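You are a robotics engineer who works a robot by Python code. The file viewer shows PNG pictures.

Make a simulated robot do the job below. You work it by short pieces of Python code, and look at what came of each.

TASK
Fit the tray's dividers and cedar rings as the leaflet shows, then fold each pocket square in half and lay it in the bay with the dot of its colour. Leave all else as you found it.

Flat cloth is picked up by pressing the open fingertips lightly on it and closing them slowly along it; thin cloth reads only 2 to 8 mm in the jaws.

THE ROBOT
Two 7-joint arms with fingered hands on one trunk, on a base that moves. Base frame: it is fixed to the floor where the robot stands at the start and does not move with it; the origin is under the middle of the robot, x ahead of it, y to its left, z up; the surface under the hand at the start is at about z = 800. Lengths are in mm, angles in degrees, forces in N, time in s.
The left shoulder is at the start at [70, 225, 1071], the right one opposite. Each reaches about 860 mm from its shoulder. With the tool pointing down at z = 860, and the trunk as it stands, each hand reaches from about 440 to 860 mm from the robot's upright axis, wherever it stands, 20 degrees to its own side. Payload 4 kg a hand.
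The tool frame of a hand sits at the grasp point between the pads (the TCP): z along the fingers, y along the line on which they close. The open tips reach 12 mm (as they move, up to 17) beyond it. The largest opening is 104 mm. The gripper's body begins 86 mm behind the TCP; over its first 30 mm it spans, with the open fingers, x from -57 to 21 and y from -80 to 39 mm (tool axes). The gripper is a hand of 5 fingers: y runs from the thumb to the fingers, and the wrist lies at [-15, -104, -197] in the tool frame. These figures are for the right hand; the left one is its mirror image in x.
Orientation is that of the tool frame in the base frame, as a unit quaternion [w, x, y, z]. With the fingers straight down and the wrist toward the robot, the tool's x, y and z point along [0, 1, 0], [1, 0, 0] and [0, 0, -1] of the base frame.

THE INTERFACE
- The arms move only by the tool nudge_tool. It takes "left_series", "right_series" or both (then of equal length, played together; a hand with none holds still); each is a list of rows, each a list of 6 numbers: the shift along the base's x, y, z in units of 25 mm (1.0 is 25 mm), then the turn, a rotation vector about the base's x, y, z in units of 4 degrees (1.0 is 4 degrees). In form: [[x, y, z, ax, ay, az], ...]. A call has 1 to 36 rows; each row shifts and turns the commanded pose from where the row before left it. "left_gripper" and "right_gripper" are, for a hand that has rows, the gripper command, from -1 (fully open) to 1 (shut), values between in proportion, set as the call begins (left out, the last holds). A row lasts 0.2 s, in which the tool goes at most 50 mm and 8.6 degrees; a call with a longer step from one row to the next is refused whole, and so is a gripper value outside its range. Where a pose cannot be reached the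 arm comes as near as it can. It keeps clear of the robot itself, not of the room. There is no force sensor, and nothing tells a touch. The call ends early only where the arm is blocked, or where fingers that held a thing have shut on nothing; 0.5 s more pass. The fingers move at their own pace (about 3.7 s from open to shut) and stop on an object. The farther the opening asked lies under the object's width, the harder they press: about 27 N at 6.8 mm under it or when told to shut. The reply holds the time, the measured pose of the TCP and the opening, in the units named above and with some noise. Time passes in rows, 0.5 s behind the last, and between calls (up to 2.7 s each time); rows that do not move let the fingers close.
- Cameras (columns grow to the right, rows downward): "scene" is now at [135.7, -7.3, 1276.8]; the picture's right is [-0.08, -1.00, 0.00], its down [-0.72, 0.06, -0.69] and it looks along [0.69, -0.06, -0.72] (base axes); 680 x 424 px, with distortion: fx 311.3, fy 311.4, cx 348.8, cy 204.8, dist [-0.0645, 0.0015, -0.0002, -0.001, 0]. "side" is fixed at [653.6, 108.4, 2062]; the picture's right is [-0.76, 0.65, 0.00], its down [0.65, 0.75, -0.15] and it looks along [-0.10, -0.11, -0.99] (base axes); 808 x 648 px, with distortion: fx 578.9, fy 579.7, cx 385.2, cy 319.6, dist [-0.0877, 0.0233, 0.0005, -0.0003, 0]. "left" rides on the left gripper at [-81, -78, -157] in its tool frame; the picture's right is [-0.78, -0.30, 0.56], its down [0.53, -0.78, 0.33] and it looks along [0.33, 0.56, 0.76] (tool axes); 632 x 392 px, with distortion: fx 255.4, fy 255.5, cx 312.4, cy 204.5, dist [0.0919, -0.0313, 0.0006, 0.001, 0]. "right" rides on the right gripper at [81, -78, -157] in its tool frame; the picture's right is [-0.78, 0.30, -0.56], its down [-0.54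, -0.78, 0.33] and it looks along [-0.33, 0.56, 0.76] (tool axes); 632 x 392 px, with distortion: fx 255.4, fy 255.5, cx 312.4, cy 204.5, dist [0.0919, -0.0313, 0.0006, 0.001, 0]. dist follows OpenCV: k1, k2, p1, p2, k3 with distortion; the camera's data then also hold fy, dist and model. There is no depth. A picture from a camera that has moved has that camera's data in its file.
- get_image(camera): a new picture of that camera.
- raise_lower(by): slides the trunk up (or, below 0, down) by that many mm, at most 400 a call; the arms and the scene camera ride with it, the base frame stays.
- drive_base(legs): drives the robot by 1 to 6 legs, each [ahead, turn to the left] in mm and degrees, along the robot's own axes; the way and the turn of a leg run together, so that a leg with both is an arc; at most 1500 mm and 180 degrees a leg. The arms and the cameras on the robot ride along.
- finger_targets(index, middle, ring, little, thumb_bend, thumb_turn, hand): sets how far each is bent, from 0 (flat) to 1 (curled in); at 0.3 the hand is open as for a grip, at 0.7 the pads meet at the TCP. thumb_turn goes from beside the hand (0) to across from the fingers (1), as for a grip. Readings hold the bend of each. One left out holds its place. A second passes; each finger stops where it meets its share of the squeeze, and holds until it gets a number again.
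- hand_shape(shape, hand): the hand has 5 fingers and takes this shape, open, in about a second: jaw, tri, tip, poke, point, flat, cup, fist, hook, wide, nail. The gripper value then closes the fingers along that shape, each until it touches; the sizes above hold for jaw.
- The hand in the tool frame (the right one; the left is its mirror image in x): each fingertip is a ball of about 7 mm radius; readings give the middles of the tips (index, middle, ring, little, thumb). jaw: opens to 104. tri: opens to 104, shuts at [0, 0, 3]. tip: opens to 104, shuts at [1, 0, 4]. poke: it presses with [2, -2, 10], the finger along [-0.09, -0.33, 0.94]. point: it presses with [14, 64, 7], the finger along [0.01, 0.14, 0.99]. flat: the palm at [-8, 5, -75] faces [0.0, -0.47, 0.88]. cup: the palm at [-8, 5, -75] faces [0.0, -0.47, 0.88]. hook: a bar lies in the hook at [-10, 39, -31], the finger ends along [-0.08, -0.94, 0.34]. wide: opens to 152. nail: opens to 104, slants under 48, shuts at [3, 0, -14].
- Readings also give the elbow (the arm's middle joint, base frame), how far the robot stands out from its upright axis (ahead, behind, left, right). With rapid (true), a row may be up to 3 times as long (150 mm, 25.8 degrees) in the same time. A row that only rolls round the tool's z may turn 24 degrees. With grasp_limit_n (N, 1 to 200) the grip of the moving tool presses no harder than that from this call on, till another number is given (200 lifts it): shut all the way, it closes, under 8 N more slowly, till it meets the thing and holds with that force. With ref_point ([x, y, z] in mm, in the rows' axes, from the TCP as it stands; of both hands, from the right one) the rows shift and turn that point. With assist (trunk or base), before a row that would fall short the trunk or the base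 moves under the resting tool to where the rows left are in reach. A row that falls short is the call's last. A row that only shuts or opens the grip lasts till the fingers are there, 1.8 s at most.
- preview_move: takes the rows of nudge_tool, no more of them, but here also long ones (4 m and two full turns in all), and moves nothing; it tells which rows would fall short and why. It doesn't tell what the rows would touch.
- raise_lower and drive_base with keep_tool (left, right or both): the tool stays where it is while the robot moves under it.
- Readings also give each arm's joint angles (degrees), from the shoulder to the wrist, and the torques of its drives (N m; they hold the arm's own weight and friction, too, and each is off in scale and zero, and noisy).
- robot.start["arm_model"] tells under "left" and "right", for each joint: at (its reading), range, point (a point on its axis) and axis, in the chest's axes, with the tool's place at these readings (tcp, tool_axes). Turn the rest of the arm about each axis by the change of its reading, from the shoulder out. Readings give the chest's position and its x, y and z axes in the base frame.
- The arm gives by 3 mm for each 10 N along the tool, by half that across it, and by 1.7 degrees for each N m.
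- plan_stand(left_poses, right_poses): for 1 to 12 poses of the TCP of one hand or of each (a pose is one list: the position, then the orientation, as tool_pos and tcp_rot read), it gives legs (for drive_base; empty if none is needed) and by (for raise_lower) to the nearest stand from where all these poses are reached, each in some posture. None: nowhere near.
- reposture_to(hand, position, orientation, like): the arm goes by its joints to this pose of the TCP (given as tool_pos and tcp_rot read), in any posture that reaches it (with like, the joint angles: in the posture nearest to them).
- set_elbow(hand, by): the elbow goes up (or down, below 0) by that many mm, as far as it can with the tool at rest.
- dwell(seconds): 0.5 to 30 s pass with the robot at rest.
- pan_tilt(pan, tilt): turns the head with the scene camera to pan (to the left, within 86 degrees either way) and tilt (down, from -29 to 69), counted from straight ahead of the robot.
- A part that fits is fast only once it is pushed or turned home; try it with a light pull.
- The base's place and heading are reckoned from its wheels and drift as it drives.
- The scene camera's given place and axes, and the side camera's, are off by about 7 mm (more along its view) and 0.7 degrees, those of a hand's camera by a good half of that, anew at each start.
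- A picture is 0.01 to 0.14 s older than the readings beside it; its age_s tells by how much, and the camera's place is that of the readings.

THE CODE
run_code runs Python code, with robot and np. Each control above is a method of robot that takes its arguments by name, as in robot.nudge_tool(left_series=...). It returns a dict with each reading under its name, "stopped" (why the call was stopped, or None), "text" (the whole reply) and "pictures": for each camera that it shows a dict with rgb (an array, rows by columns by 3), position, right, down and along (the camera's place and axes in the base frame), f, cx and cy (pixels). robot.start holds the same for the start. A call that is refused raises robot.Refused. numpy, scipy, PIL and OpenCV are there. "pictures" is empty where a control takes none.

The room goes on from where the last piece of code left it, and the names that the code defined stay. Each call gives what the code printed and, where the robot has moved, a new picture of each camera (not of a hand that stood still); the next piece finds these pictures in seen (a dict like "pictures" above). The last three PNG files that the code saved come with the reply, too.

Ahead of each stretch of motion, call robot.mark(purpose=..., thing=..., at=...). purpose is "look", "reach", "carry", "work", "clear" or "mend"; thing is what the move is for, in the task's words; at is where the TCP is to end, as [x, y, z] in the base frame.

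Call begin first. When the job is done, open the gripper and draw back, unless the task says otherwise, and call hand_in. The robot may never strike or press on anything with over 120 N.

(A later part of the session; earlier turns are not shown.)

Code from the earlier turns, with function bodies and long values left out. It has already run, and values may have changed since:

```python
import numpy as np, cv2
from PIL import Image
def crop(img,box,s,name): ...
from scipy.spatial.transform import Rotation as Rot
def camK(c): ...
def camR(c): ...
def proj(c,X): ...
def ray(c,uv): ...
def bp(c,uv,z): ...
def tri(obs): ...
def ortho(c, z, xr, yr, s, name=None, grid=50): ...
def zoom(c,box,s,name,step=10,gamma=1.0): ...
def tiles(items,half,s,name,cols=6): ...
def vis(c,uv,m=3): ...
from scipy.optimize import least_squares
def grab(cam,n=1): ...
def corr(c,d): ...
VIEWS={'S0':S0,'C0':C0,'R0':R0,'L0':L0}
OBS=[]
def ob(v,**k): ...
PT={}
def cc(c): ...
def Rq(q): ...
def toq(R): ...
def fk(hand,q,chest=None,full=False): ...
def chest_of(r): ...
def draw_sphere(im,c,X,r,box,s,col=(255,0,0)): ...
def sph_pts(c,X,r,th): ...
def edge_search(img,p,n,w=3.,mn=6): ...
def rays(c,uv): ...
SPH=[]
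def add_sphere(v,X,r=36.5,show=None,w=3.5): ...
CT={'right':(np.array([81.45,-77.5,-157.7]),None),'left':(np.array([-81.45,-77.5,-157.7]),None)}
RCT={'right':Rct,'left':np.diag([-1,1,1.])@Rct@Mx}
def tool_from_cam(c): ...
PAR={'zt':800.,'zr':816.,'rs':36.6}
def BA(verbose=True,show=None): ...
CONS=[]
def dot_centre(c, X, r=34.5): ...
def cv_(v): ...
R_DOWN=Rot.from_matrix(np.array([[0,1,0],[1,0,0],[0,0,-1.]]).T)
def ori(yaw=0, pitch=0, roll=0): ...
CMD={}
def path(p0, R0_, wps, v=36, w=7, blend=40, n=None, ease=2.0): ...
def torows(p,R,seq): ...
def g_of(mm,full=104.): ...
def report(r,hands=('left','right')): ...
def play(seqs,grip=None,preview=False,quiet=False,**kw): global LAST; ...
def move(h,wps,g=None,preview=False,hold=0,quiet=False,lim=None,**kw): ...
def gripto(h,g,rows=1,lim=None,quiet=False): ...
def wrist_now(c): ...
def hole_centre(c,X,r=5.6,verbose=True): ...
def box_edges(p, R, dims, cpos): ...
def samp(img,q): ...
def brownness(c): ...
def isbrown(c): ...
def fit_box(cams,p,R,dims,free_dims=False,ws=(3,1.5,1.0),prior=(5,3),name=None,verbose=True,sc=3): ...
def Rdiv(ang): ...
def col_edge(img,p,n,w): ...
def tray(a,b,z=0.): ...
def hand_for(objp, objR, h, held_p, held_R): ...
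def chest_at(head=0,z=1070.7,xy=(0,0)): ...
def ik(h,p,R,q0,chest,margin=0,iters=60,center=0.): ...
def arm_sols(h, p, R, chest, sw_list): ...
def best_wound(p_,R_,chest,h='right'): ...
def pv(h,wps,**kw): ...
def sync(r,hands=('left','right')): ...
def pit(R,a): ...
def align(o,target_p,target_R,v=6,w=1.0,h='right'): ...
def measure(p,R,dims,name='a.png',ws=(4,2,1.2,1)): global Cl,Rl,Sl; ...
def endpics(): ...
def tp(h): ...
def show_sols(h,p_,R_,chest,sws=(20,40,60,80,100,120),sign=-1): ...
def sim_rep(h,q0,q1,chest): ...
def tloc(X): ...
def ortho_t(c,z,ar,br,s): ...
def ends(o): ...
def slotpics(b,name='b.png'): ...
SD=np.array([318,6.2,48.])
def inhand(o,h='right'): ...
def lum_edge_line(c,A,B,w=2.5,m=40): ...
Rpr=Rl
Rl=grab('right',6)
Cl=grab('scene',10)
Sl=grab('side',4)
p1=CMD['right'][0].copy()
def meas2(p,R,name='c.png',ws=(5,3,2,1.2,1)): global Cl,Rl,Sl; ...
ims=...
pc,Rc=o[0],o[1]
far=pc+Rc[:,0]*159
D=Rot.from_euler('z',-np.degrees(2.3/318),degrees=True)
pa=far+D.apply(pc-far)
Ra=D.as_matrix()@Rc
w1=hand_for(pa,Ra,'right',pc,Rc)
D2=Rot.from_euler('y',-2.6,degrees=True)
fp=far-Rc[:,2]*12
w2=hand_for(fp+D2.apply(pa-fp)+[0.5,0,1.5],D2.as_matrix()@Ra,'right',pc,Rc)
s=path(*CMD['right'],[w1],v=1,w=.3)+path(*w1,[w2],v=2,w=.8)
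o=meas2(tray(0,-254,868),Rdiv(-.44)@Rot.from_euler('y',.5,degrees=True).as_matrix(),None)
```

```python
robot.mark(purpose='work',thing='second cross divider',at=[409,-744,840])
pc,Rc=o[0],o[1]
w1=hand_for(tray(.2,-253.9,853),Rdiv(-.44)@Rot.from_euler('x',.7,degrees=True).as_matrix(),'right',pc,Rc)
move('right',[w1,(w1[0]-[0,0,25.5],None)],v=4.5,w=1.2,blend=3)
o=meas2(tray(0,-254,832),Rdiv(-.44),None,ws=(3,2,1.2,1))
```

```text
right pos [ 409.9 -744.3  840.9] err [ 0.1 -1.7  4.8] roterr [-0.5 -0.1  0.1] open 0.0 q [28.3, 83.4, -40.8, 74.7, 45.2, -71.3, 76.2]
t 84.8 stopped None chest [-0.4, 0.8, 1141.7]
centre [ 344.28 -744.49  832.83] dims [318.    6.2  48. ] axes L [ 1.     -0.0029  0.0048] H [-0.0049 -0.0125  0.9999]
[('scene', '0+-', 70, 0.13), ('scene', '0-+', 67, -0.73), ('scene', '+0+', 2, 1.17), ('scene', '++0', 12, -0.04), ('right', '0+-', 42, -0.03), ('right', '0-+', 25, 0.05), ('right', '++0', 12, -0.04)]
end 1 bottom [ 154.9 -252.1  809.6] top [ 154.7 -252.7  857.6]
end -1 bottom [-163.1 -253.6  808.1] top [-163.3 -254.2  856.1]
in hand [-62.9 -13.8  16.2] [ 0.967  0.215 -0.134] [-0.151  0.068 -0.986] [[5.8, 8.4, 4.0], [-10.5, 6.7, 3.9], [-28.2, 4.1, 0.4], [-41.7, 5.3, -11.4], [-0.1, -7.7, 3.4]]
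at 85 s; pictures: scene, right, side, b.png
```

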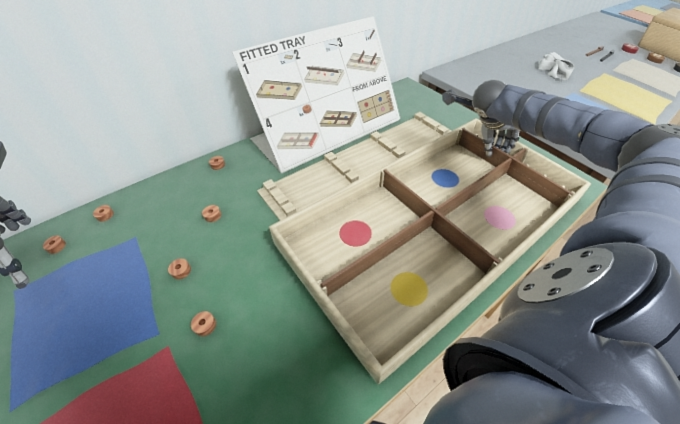

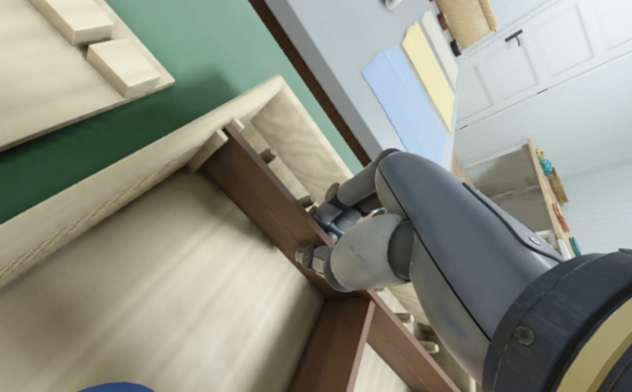

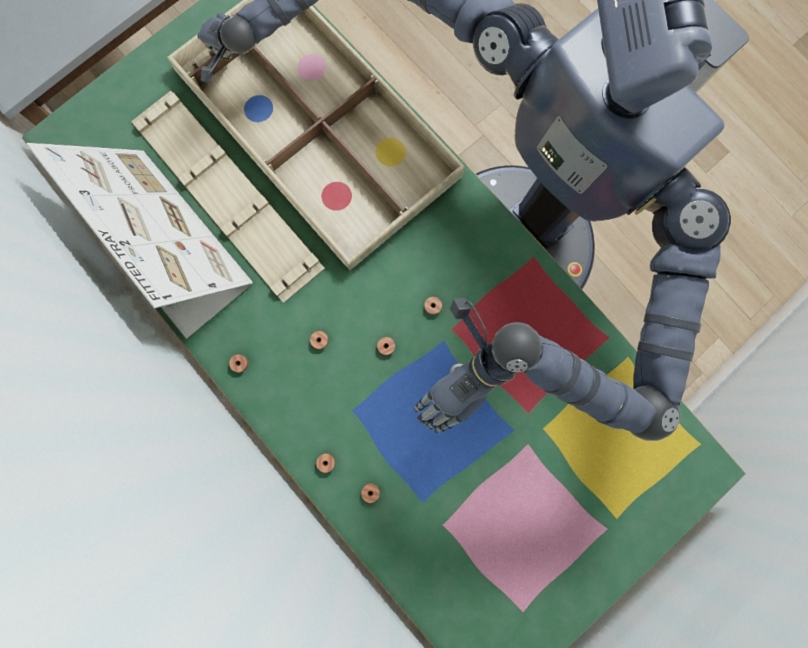

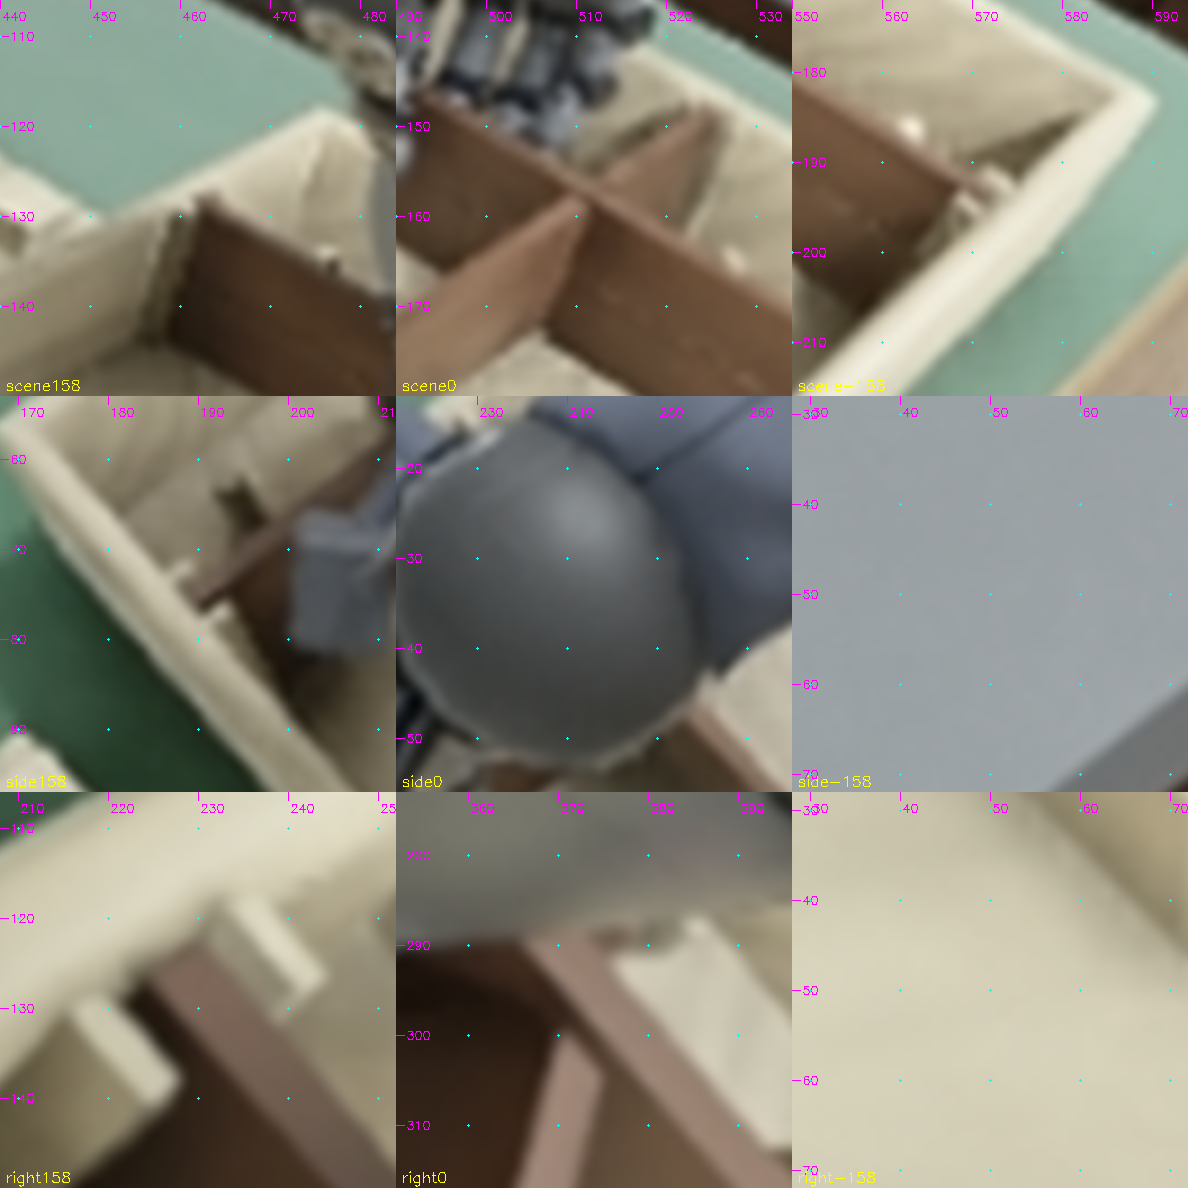

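```python
robot.mark(purpose='clear',thing='second cross divider',at=[410,-744,915])
p1=CMD['right'][0].copy(); R1=CMD['right'][1]
s=[(p1+[0,0,2],R1)]*3+path(p1+[0,0,2],R1,[(p1+[0,0,80],None)],v=22)
play({'right':s},{'right':g_of(18)})
VIEWS['R9']=grab('right',8); VIEWS['C9']=grab('scene',10); VIEWS['S9']=grab('side',10)
# height up to which only the slim column was seen from the hand camera earlier
Rr=Rot.from_rotvec([7.7,-1.4,106.2],degrees=True)*R_DOWN; c=dict(VIEWS['R9']); c['position']=np.array([383,-460,902])+Rr.apply(CT['right'][0]); c['right'],c['down'],c['along']=RCT['right']@Rr.as_matrix().T
d=ray(c,(190,0)); t=-c['position'][:2]@d[:2]/(d[:2]@d[:2]); print('column seen up to',c['position']+t*d)
def best(h,p_,R_,chest,sws=np.arange(10,140,10)):
    b=[s for s in arm_sols(h,p_,R_,chest,sws) if s[1][5]<0 and s[1][1]<125]
    return max(b,key=lambda s:s[2]) if b else None
RP={k:PT[k][:2] for k in ['r1','r2','r3','r4','r5','r6']}
PEG={a:tray(a,-287.7)[:2] for a in (129.5,80.5,31.5,-30.5,-79.5,-128.5)}
for head in (0,30,35,40,45):
  for zc in (1071,1141):
    c_=chest_at(head,zc); out=[]
    for k,p in RP.items():
        bb=[(best('right',np.r_[p,812],ori(y),c_),y) for y in (0,15,30,45)]; bb=[(round(b[2]),y) for b,y in bb if b]
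        out.append(max(bb) if bb else None)
    o2=[(lambda b:None if b is None else round(b[2]))(best('right',np.r_[p,850],ori(-45),c_)) for a,p in PEG.items()]
    print(head,zc,out,o2)
```

```text
right pos [ 409.3 -744.3  916.6] err [-0.5 -1.7  0.5] roterr [-0.3 -0.1  0.4] open 17.5 q [32.8, 87.7, -36.3, 78.4, 48.3, -79.0, 70.1]
t 87.0 stopped None chest [0.3, -0.3, 1141.6]
column seen up to [-78.36245037 -64.64274626 705.81119217]
0 1071 [(24, 0), (48, 45), (51, 45), None, None, None] [52, 54, 47, 39, 33, 32]
0 1141 [(28, 0), (46, 45), (50, 30), None, None, None] [48, 59, 51, 44, 40, 39]
30 1071 [(0, 0), (24, 45), (44, 45), (61, 0), (36, 15), None] [38, 33, 29, 23, 20, 17]
30 1141 [(6, 0), (28, 45), (48, 45), (56, 0), (28, 15), None] [43, 39, 34, 28, 26, 23]
35 1071 [(-3, 0), (21, 45), (41, 45), (62, 15), (47, 15), (33, 30)] [28, 23, 19, 17, 14, 12]
35 1141 [(2, 0), (25, 45), (45, 45), (61, 0), (41, 15), (23, 30)] [32, 28, 25, 23, 20, 16]
40 1071 [None, (18, 45), (39, 45), (65, 15), (55, 15), (44, 30)] [26, 13, 12, 11, 9, 6]
40 1141 [(-1, 45), (22, 45), (43, 45), (64, 0), (49, 15), (38, 30)] [24, 19, 18, 17, 14, 10]
45 1071 [None, (15, 45), (37, 45), (62, 15), (59, 30), (53, 30)] [21, 4, 5, 4, 3, 1]
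45 1141 [(-4, 45), (19, 45), (41, 45), (67, 0), (56, 15), (48, 30)] [None, 10, 11, 10, 7, 4]
at 87 s; pictures: scene, right, side
```

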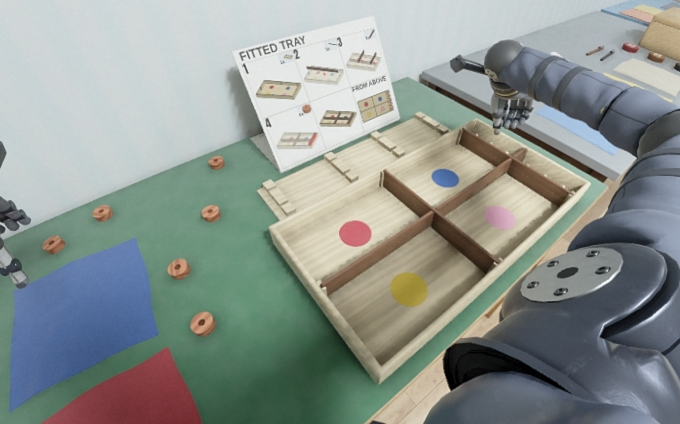

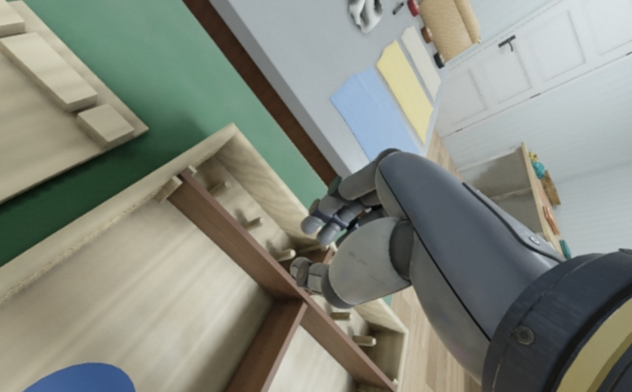

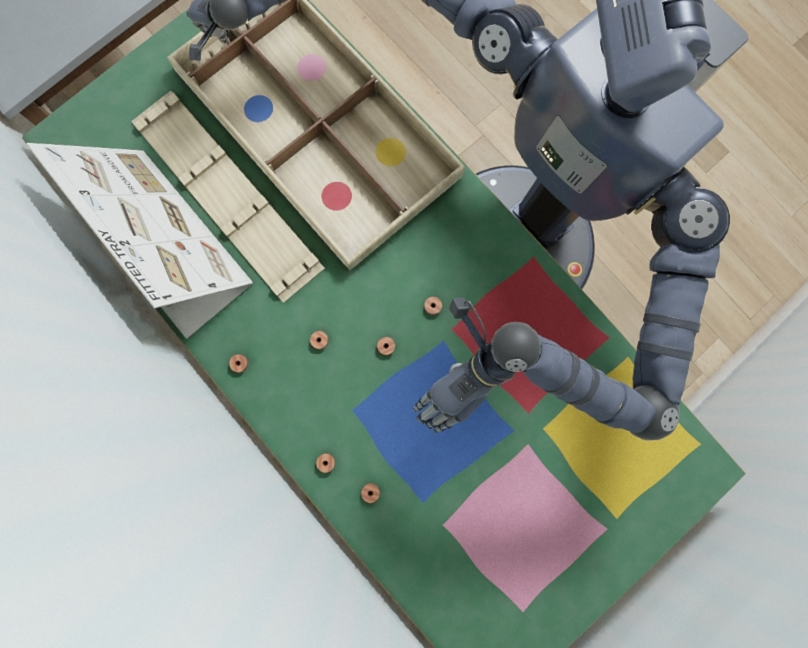

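```python
it=[]
for v in ['R9','C9','S0']:
    for a,p in PEG.items():
        u=proj(cv_(v),np.r_[p,836])[0]; it.append((v+' %d'%a,VIEWS[v],u))
tiles(it,14,11,'a.png',6)
zoom(VIEWS['R9'],(150,140,420,392),4.5,'b.png')
for v in ['R9']: print([proj(cv_(v),np.r_[p,840])[0].round(1) for p in PEG.values()])
```

```text
[array([229.1, 184.1]), array([263.4, 220.4]), array([293.6, 252.9]), array([327.7, 289.9]), array([352.2, 316.6]), array([374.9, 341.6])]
at 87 s; pictures: a.png, b.png
```

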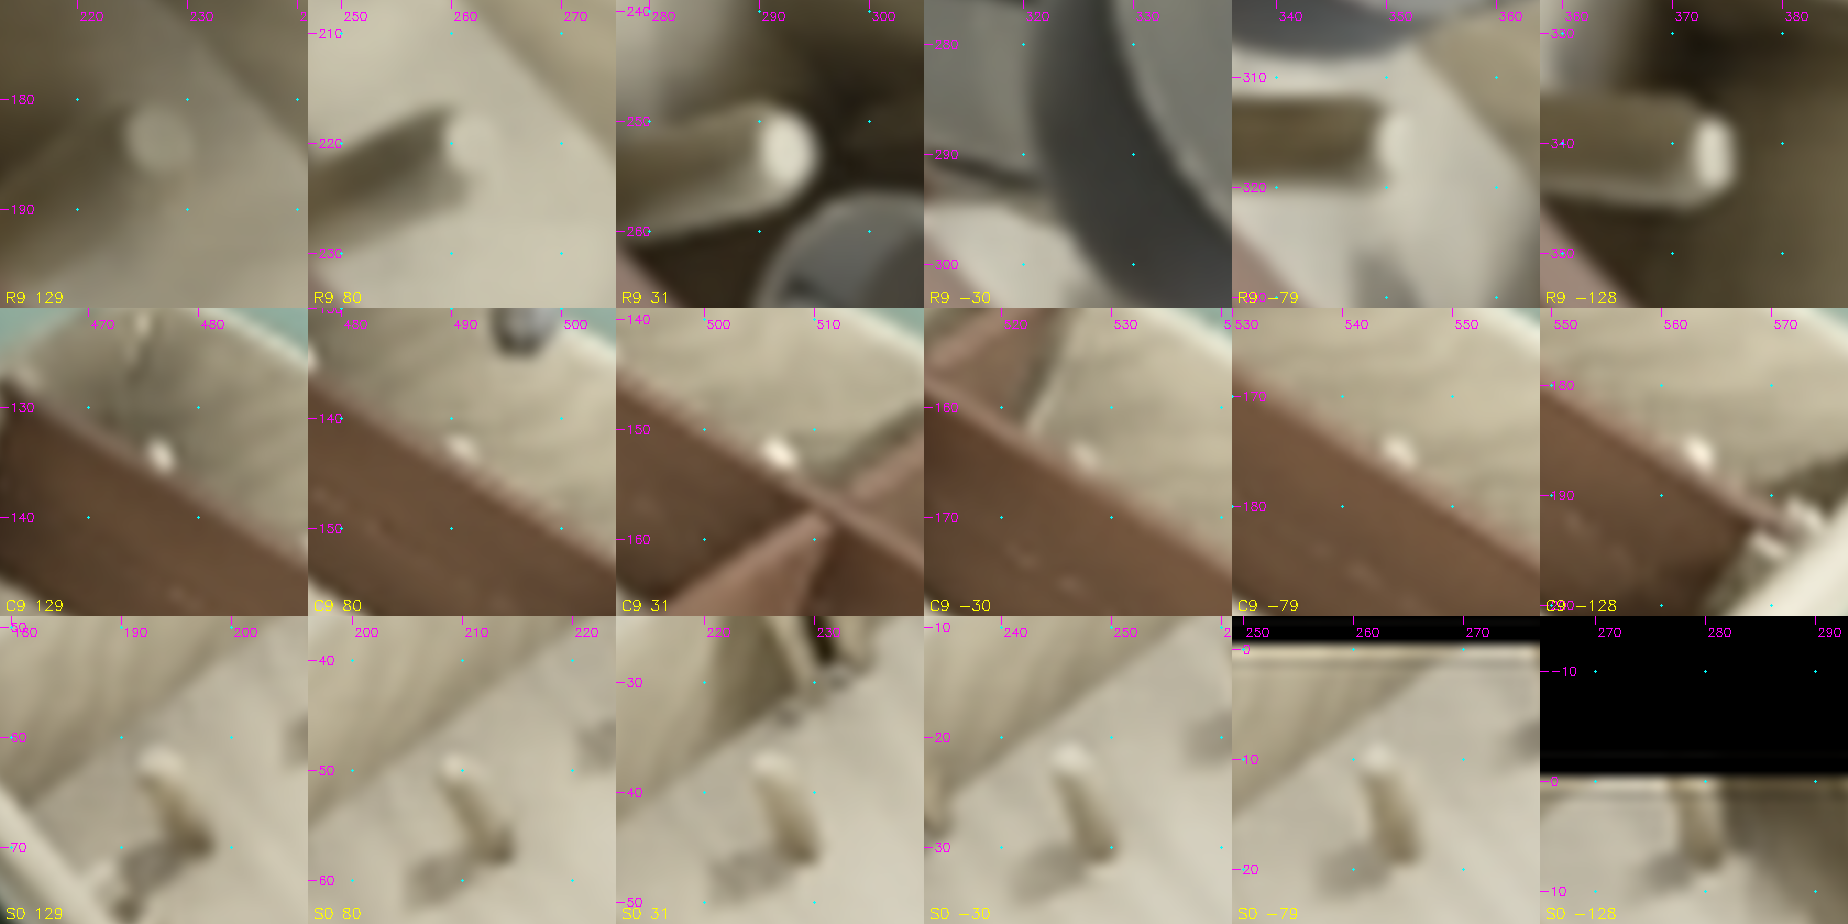

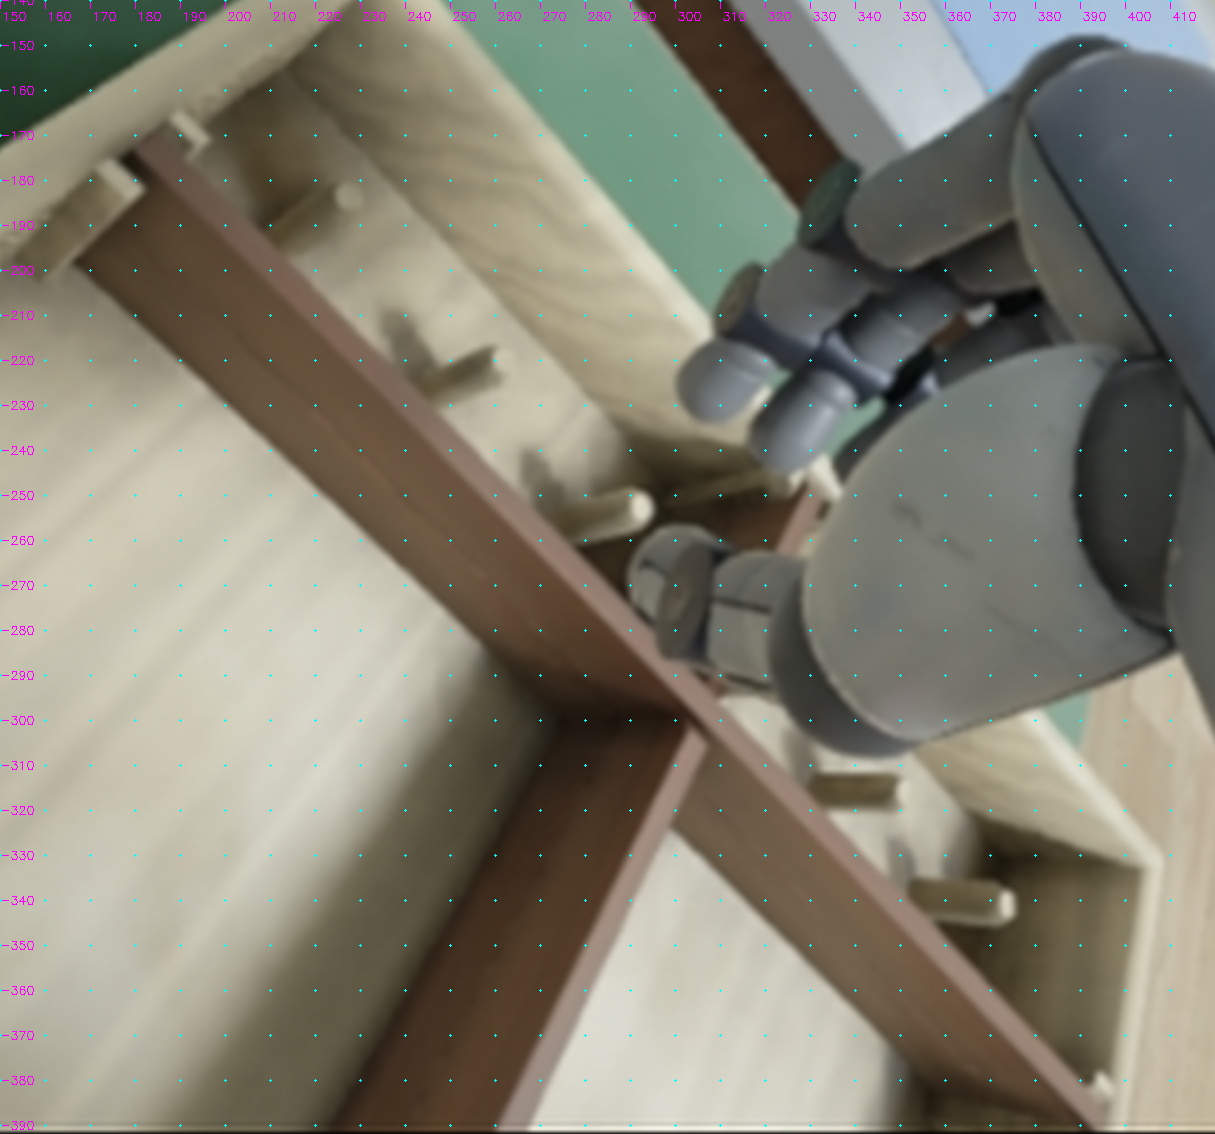

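```python
ob('R9',pt0=(227.3,183.7),pt1=(262.1,219.9),pt2=(292.6,252.9),pt4=(351.0,316.2),pt5=(373.7,341.1))
ob('C9',pt0=(476.6,134.4),pt1=(490.9,142.5),pt2=(506.8,152.1),pt3=(527.6,164.1),pt4=(545.2,174.9),pt5=(563.3,186.1))
VIEWS['Rpr']=Rpr
def tryadd(v,k,fn,X):
    try:
        u=proj(cc(VIEWS[v]),X)[0]
        if vis(VIEWS[v],u,8): print(v,k,end=' '); OBS.append((v,k,fn(VIEWS[v],X)))
    except Exception as e: print('fail',v,k,e)
for v,ks in [('R6',['dot_r']),('Rpr',['dot_y']),('C9',['dot_r','dot_b','dot_y']),('C6',['dot_r','dot_b','dot_y']),('C7',['dot_r','dot_b','dot_y'])]:
    for k in ks: tryadd(v,k,dot_centre,PT[k])
for v,ks in [('R7',['r3','r4']),('C9',['r1','r2','r3','r5','r6']),('C7',['r1','r2','r3','r5','r6']),('C6',['r1','r2','r3'])]:
    for k in ks: tryadd(v,k,hole_centre,PT[k])
ims=[add_sphere('S7',wrist_now(VIEWS['R7'])),add_sphere('C7',wrist_now(VIEWS['R7']),w=2.5),add_sphere('C9',wrist_now(VIEWS['R9']),w=2.5),add_sphere('S8',wrist_now(VIEWS['R8']))]
Image.fromarray(np.hstack(ims)).save('a.png')
CONS[:]=[lambda par,pt:[(pt['pt%d'%i][2]-par['zp'])/.1 for i in range(6)]]
PAR['zp']=840.
used=set(o_[0] for o_ in OBS)|set(s_[0] for s_ in SPH)
SPARE={v:VIEWS.pop(v) for v in list(VIEWS) if v not in used}
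import time;t=time.time();BA(show=['pt','dot','r1','r2','r3','r4','r5','r6']);print(time.time()-t)
for i in range(6): print(tloc(PT['pt%d'%i]).round(1))
```

```text
R6 dot_r dot [ 432.8 -313.   808.6] 34.7 60
Rpr dot_y dot [ 271.3 -313.4  808.5] 35.2 38
C9 dot_r dot [ 433.5 -312.7  808.6] 34.6 60
C9 dot_b dot [ 431.7 -600.8  808.4] 34.4 60
C9 dot_y dot [ 270.3 -311.4  808.5] 35.0 38
C6 dot_r dot [ 433.6 -312.7  808.6] 34.6 60
C6 dot_b dot [ 431.8 -600.7  808.4] 34.3 53
C6 dot_y dot [ 270.4 -311.3  808.5] 35.1 17
C7 dot_r dot [ 433.5 -312.7  808.6] 34.6 60
C7 dot_b dot [ 431.7 -600.6  808.4] 34.3 60
C7 dot_y dot [ 270.2 -312.2  808.5] 34.9 14
R7 r3 hole [675.7 -86.7 816.8] 5.9 24
R7 r4 hole [ 842.  -164.   816.8] 5.7 24
C9 r1 hole [437.4  20.4 816.8] 5.6 24
C9 r2 hole [574.3  19.4 816.8] 5.9 24
C9 r3 hole [676.  -86.5 816.8] 5.4 24
C9 r5 hole [835.9 122.3 816.8] 5.1 23
C9 r6 hole [805.2 232.9 816.8] 5.8 24
C7 r1 hole [437.3  20.4 816.8] 5.6 24
C7 r2 hole [574.2  19.3 816.8] 5.9 24
C7 r3 hole [676.  -86.5 816.8] 5.4 24
C7 r5 hole [835.9 122.3 816.8] 5.1 24
C7 r6 hole [805.1 232.9 816.8] 5.9 24
C6 r1 hole [437.5  20.3 816.8] 5.6 24
C6 r2 hole [574.4  19.4 816.8] 5.8 24
C6 r3 hole [676.1 -86.5 816.8] 5.5 24
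S7 shift [ 0.08 -0.09 36.7 ] inliers 47
C7 shift [ 0.36 -0.46 36.49] inliers 40
C9 shift [ 1.02  0.35 36.78] inliers 38
S8 shift [-0.41 -0.09 36.52] inliers 37
side [-0.55  0.85 -7.32 -0.3   0.06  0.25] [1.31 1.25 1.01 0.07 0.07 0.04]
scene [ 0.99 -1.6   9.85  0.37 -0.39 -0.41] [0.62 0.69 0.47 0.07 0.06 0.05]
left [ 0.14 -3.45  5.31  0.05 -0.19 -0.04] [1.18 1.44 0.93 0.19 0.16 0.16]
right [-0.27  3.74 -1.73 -0.29 -0.03 -0.18] [0.86 0.84 0.87 0.12 0.14 0.11]
dot_b [ 432.1 -600.8  808.2] [0.5 0.9 0.9]
dot_r [ 433.8 -312.7  808.4] [0.5 0.4 0.7]
dot_y [ 270.7 -312.1  807.9] [0.4 0.4 0.7]
pt0 [ 478.7 -779.9  838.7] [0.6 1.  0.9]
pt1 [ 429.9 -780.   838.7] [0.6 0.9 0.9]
pt2 [ 380.3 -779.4  838.7] [0.6 0.9 0.9]
pt3 [ 318.7 -779.4  838.7] [0.8 1.3 0.9]
pt4 [ 269.5 -778.9  838.7] [0.7 1.  0.9]
pt5 [ 220.5 -778.4  838.7] [1.  1.1 0.9]
r1 [437.7  20.3 816.6] [0.6 0.4 0.7]
r2 [574.3  19.3 816.6] [0.6 0.4 0.7]
r3 [676.  -86.6 816.7] [0.6 0.4 0.7]
r4 [ 842.3 -163.9  816.7] [0.8 0.5 0.7]
r5 [836.1 122.6 816.6] [0.9 0.6 0.7]
r6 [805.  232.8 816.6] [0.9 0.7 0.7]
{'zt': (800.21, 0.89), 'zr': (816.65, 0.7), 'rs': (36.66, 0.13), 'zp': (838.67, 0.86)}
[('S0', 'ld_l_top', array([-0.7, -0.8])), ('C2', 'ld_l_top', array([-0.7,  0.5]))]
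11.601352214813232
[ 130.6 -287.5  838.7]
[  81.7 -288.   838.7]
[  32.1 -287.7  838.7]
[ -29.5 -288.2  838.7]
[ -78.7 -288.1  838.7]
[-127.7 -288.   838.7]
at 87 s; pictures: a.png
```

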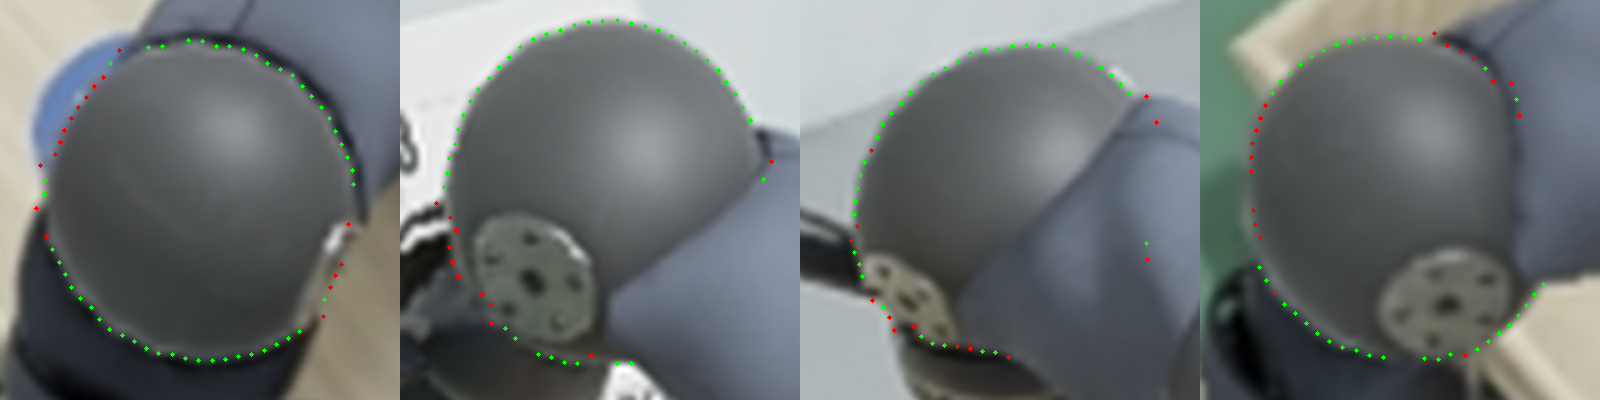

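```python
robot.mark(purpose='reach',thing='cedar ring',at=[676,-86.6,815])
r=robot.hand_shape(shape='tip',hand='right'); LAST=r; print(r['right_fingertips'],r['right_bend'])
Rg=ori(20)
wp=[((500,-500,945),None if False else ori(-45,0,-4)),((676,-92,900),Rg),((676,-86.6,856),Rg)]
print(pv('right',wp+[((676,-86.6,812),None)],v=44,w=8))
move('right',wp,v=44,w=8,g=g_of(56))
print(LAST['right_fingertips'],LAST['right_bend'])
Rl=grab('right',6); Cl=grab('scene',8)
u=proj(cc(Cl),CMD['right'][0])[0]
zoom(Cl,(u[0]-70,u[1]-100,u[0]+90,u[1]+50),6,'a.png')
```

```text
[[0.7, 57.0, 1.5], [-8.5, -4.0, -43.4], [-25.0, -7.8, -51.3], [-36.4, -8.4, -56.1], [0.1, -58.3, 1.4]] [0.3, 0.91, 0.93, 0.93, 0.34, 0.98]
(21, 'every row is in reach')
right pos [675.9 -88.1 855.9] err [-0.1 -1.5 -0.1] roterr [ 0.  -0.2 -0. ] open 55.9 q [60.1, 21.7, -55.6, 76.6, 42.7, -68.5, 23.8]
t 92.4 stopped None chest [0.3, 0.1, 1141.2]
[[0.8, 34.5, 3.8], [-8.9, -4.1, -46.9], [-25.0, -6.8, -55.1], [-35.5, -7.9, -62.1], [0.3, -36.3, 2.7]] [0.48, 0.93, 0.95, 0.96, 0.49, 1.0]
at 93 s; pictures: scene, right, side, a.png
```

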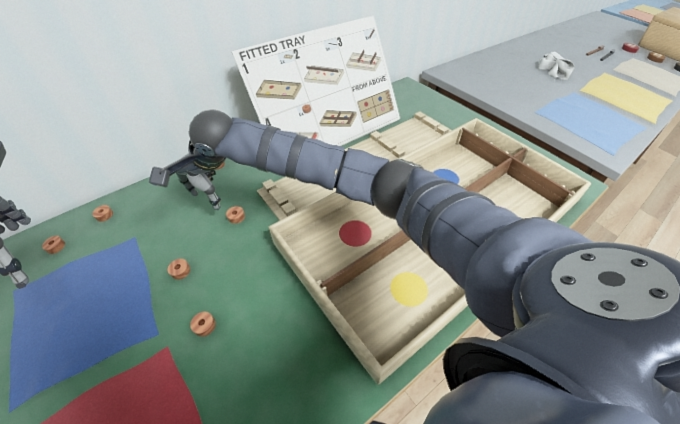

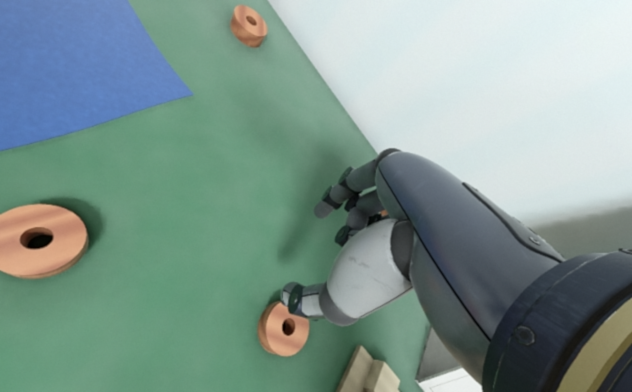

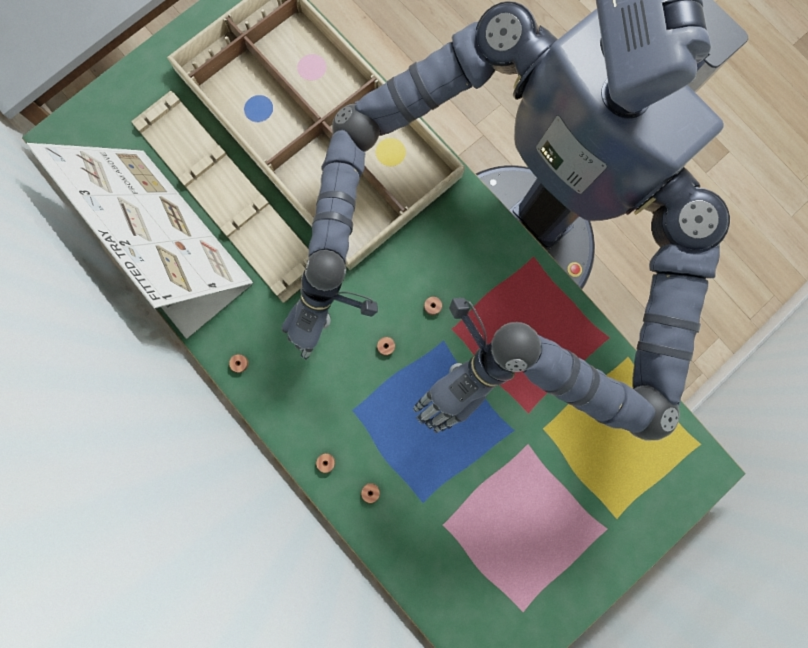

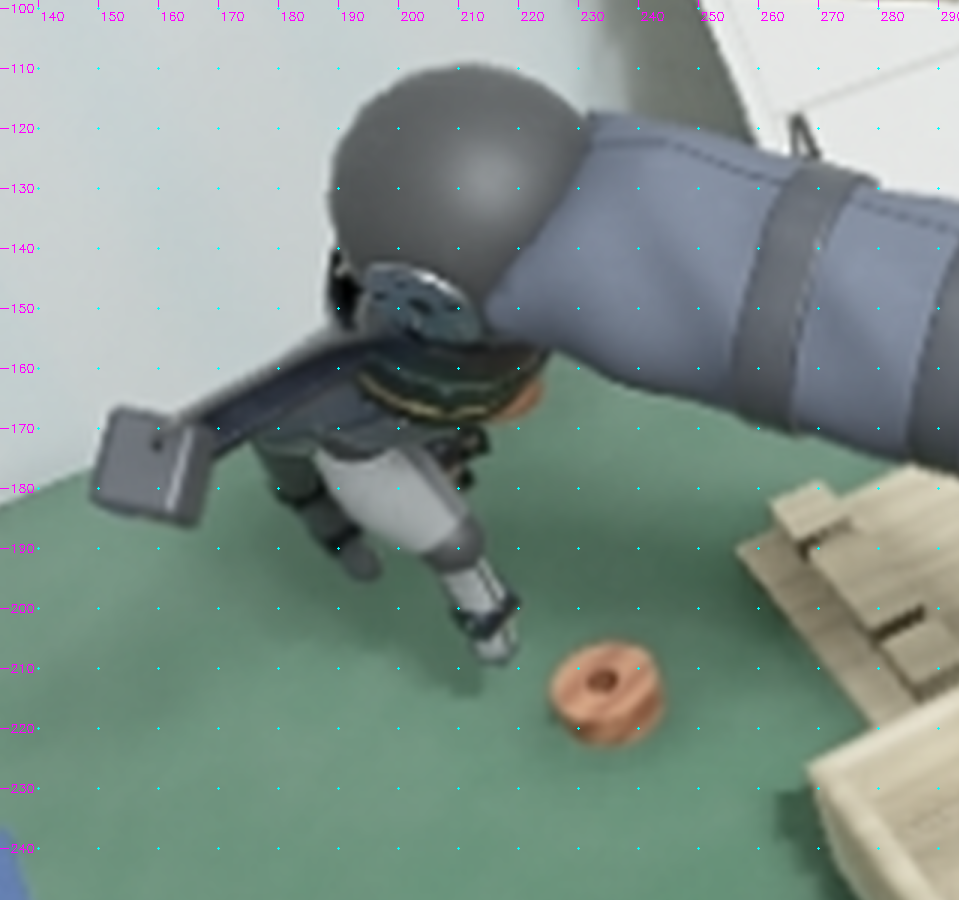

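```python
print(tri([(cc(Rl),(288,327)),(cc(Cl),(234,212))]))
print('expected',proj(cc(Rl),PT['r3']),proj(cc(Cl),PT['r3']))
for k in ['r1','r2','r5','r6']: hole_centre(Cl,PT[k])
s=path(np.array([409.8,-742.6,916.1]),ori(-80,0,-12),wp,v=44,w=8); print(np.array([p for p,R in s]).round(0))
zoom(Rl,(230,170,400,392),5,'a.png')
Sl=grab('side',8)
Image.fromarray(np.hstack([zoom(VIEWS['C9'],(170,170,290,250),7),zoom(Cl,(170,170,290,250),7)])).save('b.png')
```

```text
(array([ 638.72782179, -129.14673829,  815.89008244]), [0.41710679498846476, 0.4171067949885879])
expected [[283.75874361 253.75176884]] [[209.67629711 210.6741994 ]]
hole [437.6  20.2 816.6] 5.6 24
hole [574.5  19.3 816.6] 5.8 24
hole [836.1 122.5 816.6] 5.0 21
hole [805.2 233.  816.6] 5.8 24
[[ 413. -733.  917.]
 [ 424. -704.  921.]
 [ 439. -665.  925.]
 [ 453. -626.  930.]
 [ 468. -587.  935.]
 [ 482. -548.  939.]
 [ 497. -509.  943.]
 [ 513. -471.  942.]
 [ 529. -433.  938.]
 [ 545. -395.  933.]
 [ 562. -357.  929.]
 [ 578. -318.  925.]
 [ 595. -280.  921.]
 [ 611. -242.  917.]
 [ 628. -204.  912.]
 [ 644. -166.  908.]
 [ 661. -128.  904.]
 [ 674.  -95.  894.]
 [ 676.  -88.  866.]
 [ 676.  -87.  856.]]
at 93 s; pictures: a.png, b.png
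```

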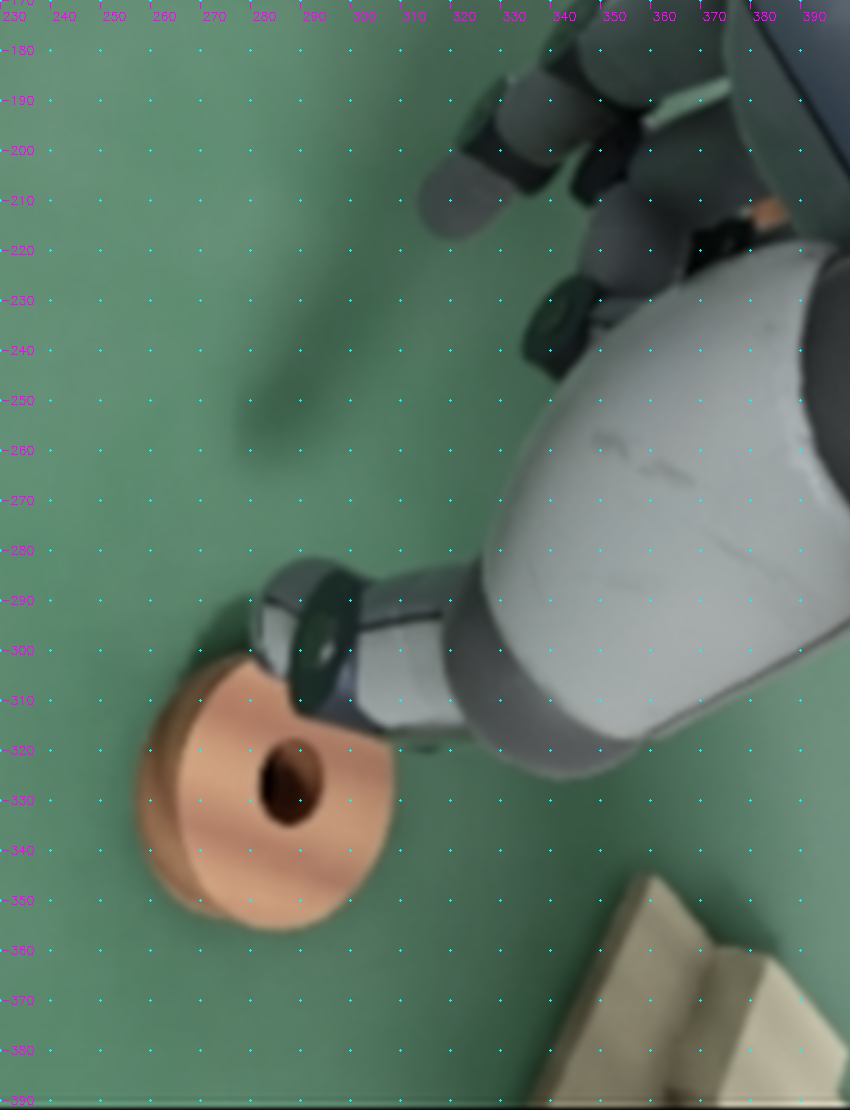

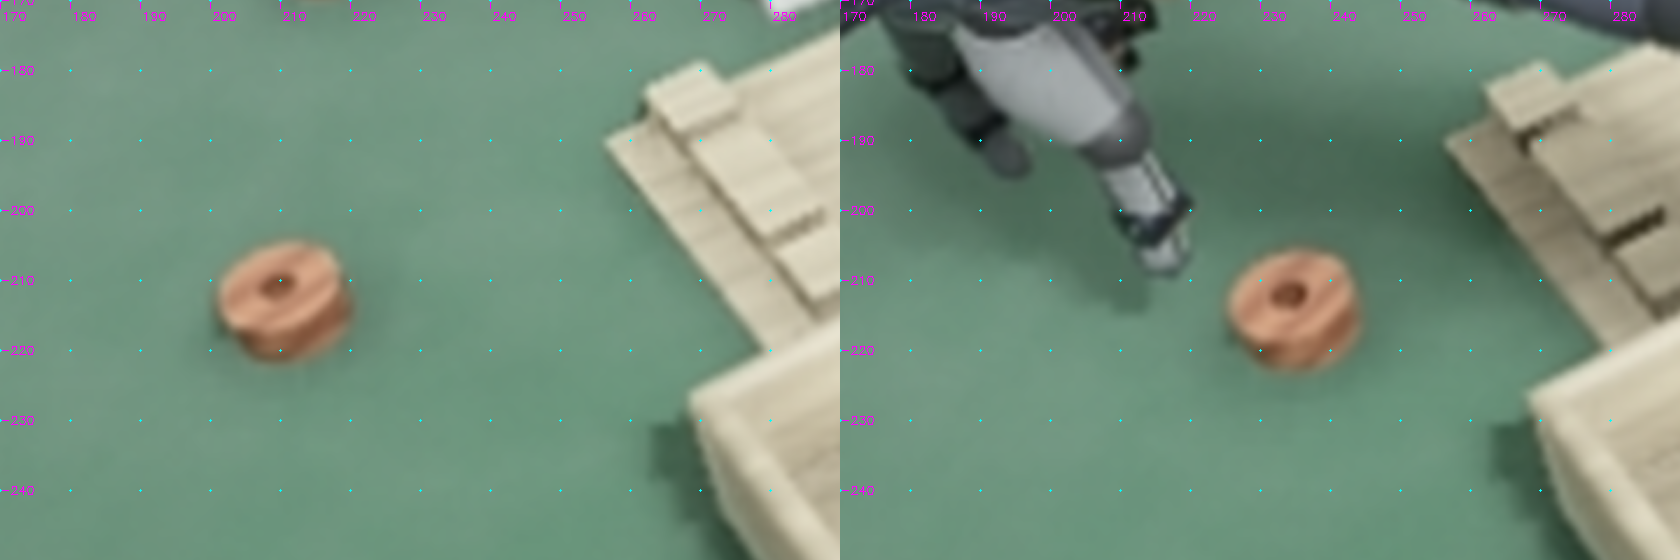

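```python
def ring_fit(cams,X,verbose=True,fixz=True,rh=5.75,ro=19.9,name=None,tilt=False):
    # fits hole rim (and outer top rim where seen) of a flat ring; X = centre of top face
    X=np.array(X,float); x=np.r_[X,0,0]; th=np.linspace(0,2*np.pi,36,endpoint=False); u=np.c_[np.cos(th),np.sin(th),0*th]
    for w in (4,2,1.2):
        E=[]; Rt=Rot.from_rotvec(np.radians([x[3],x[4],0])); U=Rt.apply(u)
        for c in cams:
            for r_ in (rh,ro):
                p=proj(c,x[:3]+r_*U); n=proj(c,x[:3]+(r_+1)*U)-p; k=np.linalg.norm(n,axis=1); n/=k[:,None]
                e=edge_search(c['rgb'],p,n,min(w*max(k.mean(),.6),r_*k.mean()*.7),5); ok=np.isfinite(e[:,0])
                ins=samp(c['rgb'],np.nan_to_num(e)+n*(1.8 if r_==rh else -1.8)); ok&=(brownness(ins)>.13)
                if ok.sum(): E.append((c,r_,e[ok],rays(c,e[ok])@camR(c)))
        def f(x,ret=False):
            nn=Rot.from_rotvec(np.radians([x[3],x[4],0])).apply([0,0,1.]); r=[]
            for c,r_,e,D in E:
                Q=c['position']+D*(((x[:3]-c['position'])@nn)/(D@nn))[:,None]; r.append((np.linalg.norm(Q-x[:3],axis=1)-r_)/(.25*np.linalg.norm(x[:3]-c['position'])/c['f']))
            if ret: return r
            return np.concatenate(r+[[(x[2]-X[2])*(30 if fixz else .5)],x[3:]*(.3 if tilt else 30)])
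        x=least_squares(f,x,loss='cauchy').x
    rr=f(x,True)
    if verbose: print('ring',x.round(2),[(c['cam'],r_,int((np.abs(d)<2).sum()),round(float(np.median(d)),1)) for (c,r_,e,D),d in zip(E,rr)])
    if name:
        c=cams[0]; p=proj(c,x[:3])[0]; box=(int(p[0])-55,int(p[1])-55,int(p[0])+55,int(p[1])+55); im=zoom(c,box,7)
        for (c_,r_,e,D),d in zip(E,rr):
            if c_ is c:
                for q,dq in zip(e,d): cv2.circle(im,(int((q[0]-box[0])*7),int((q[1]-box[1])*7)),2,(0,255,0) if abs(dq)<2 else (255,0,0),-1)
        Image.fromarray(im).save(name)
    return x
x=ring_fit([cc(Rl),cc(Cl)],(638.7,-129.1,816.4))
def cerr(h='right'): return tp(h)-CMD[h][0]
e=cerr(); print(e)
tg=np.r_[x[:2],815]-e+Rg.apply([-.5,.9,0])
move('right',[(tg+[0,0,33],Rg),(tg+[0,0,20],None)],v=24,blend=8)
Rl=grab('right',6); Cl=grab('scene',8)
x=ring_fit([cc(Rl)],np.r_[x[:2],816.4],name='a.png')
```

```text
ring [ 640.08 -129.53  813.8     0.      0.  ] [('right', 5.75, 32, 0.5), ('right', 19.9, 15, -1.5), ('scene', 5.75, 36, 0.0), ('scene', 19.9, 30, -0.7)]
[ 0.34904599 -2.19830703 -0.31245913]
right pos [ 640.7 -129.7  835.3] err [-0.  -2.2 -0. ] roterr [ 0.  -0.2 -0. ] open 55.9 q [53.9, 30.3, -54.1, 87.2, 42.8, -67.9, 25.1]
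t 94.0 stopped None chest [0.3, -0.1, 1141.2]
ring [ 637.16 -130.77  816.4     0.      0.  ] [('right', 5.75, 36, 0.1), ('right', 19.9, 1, -3.7)]
at 94 s; pictures: scene, right, side, a.png
```

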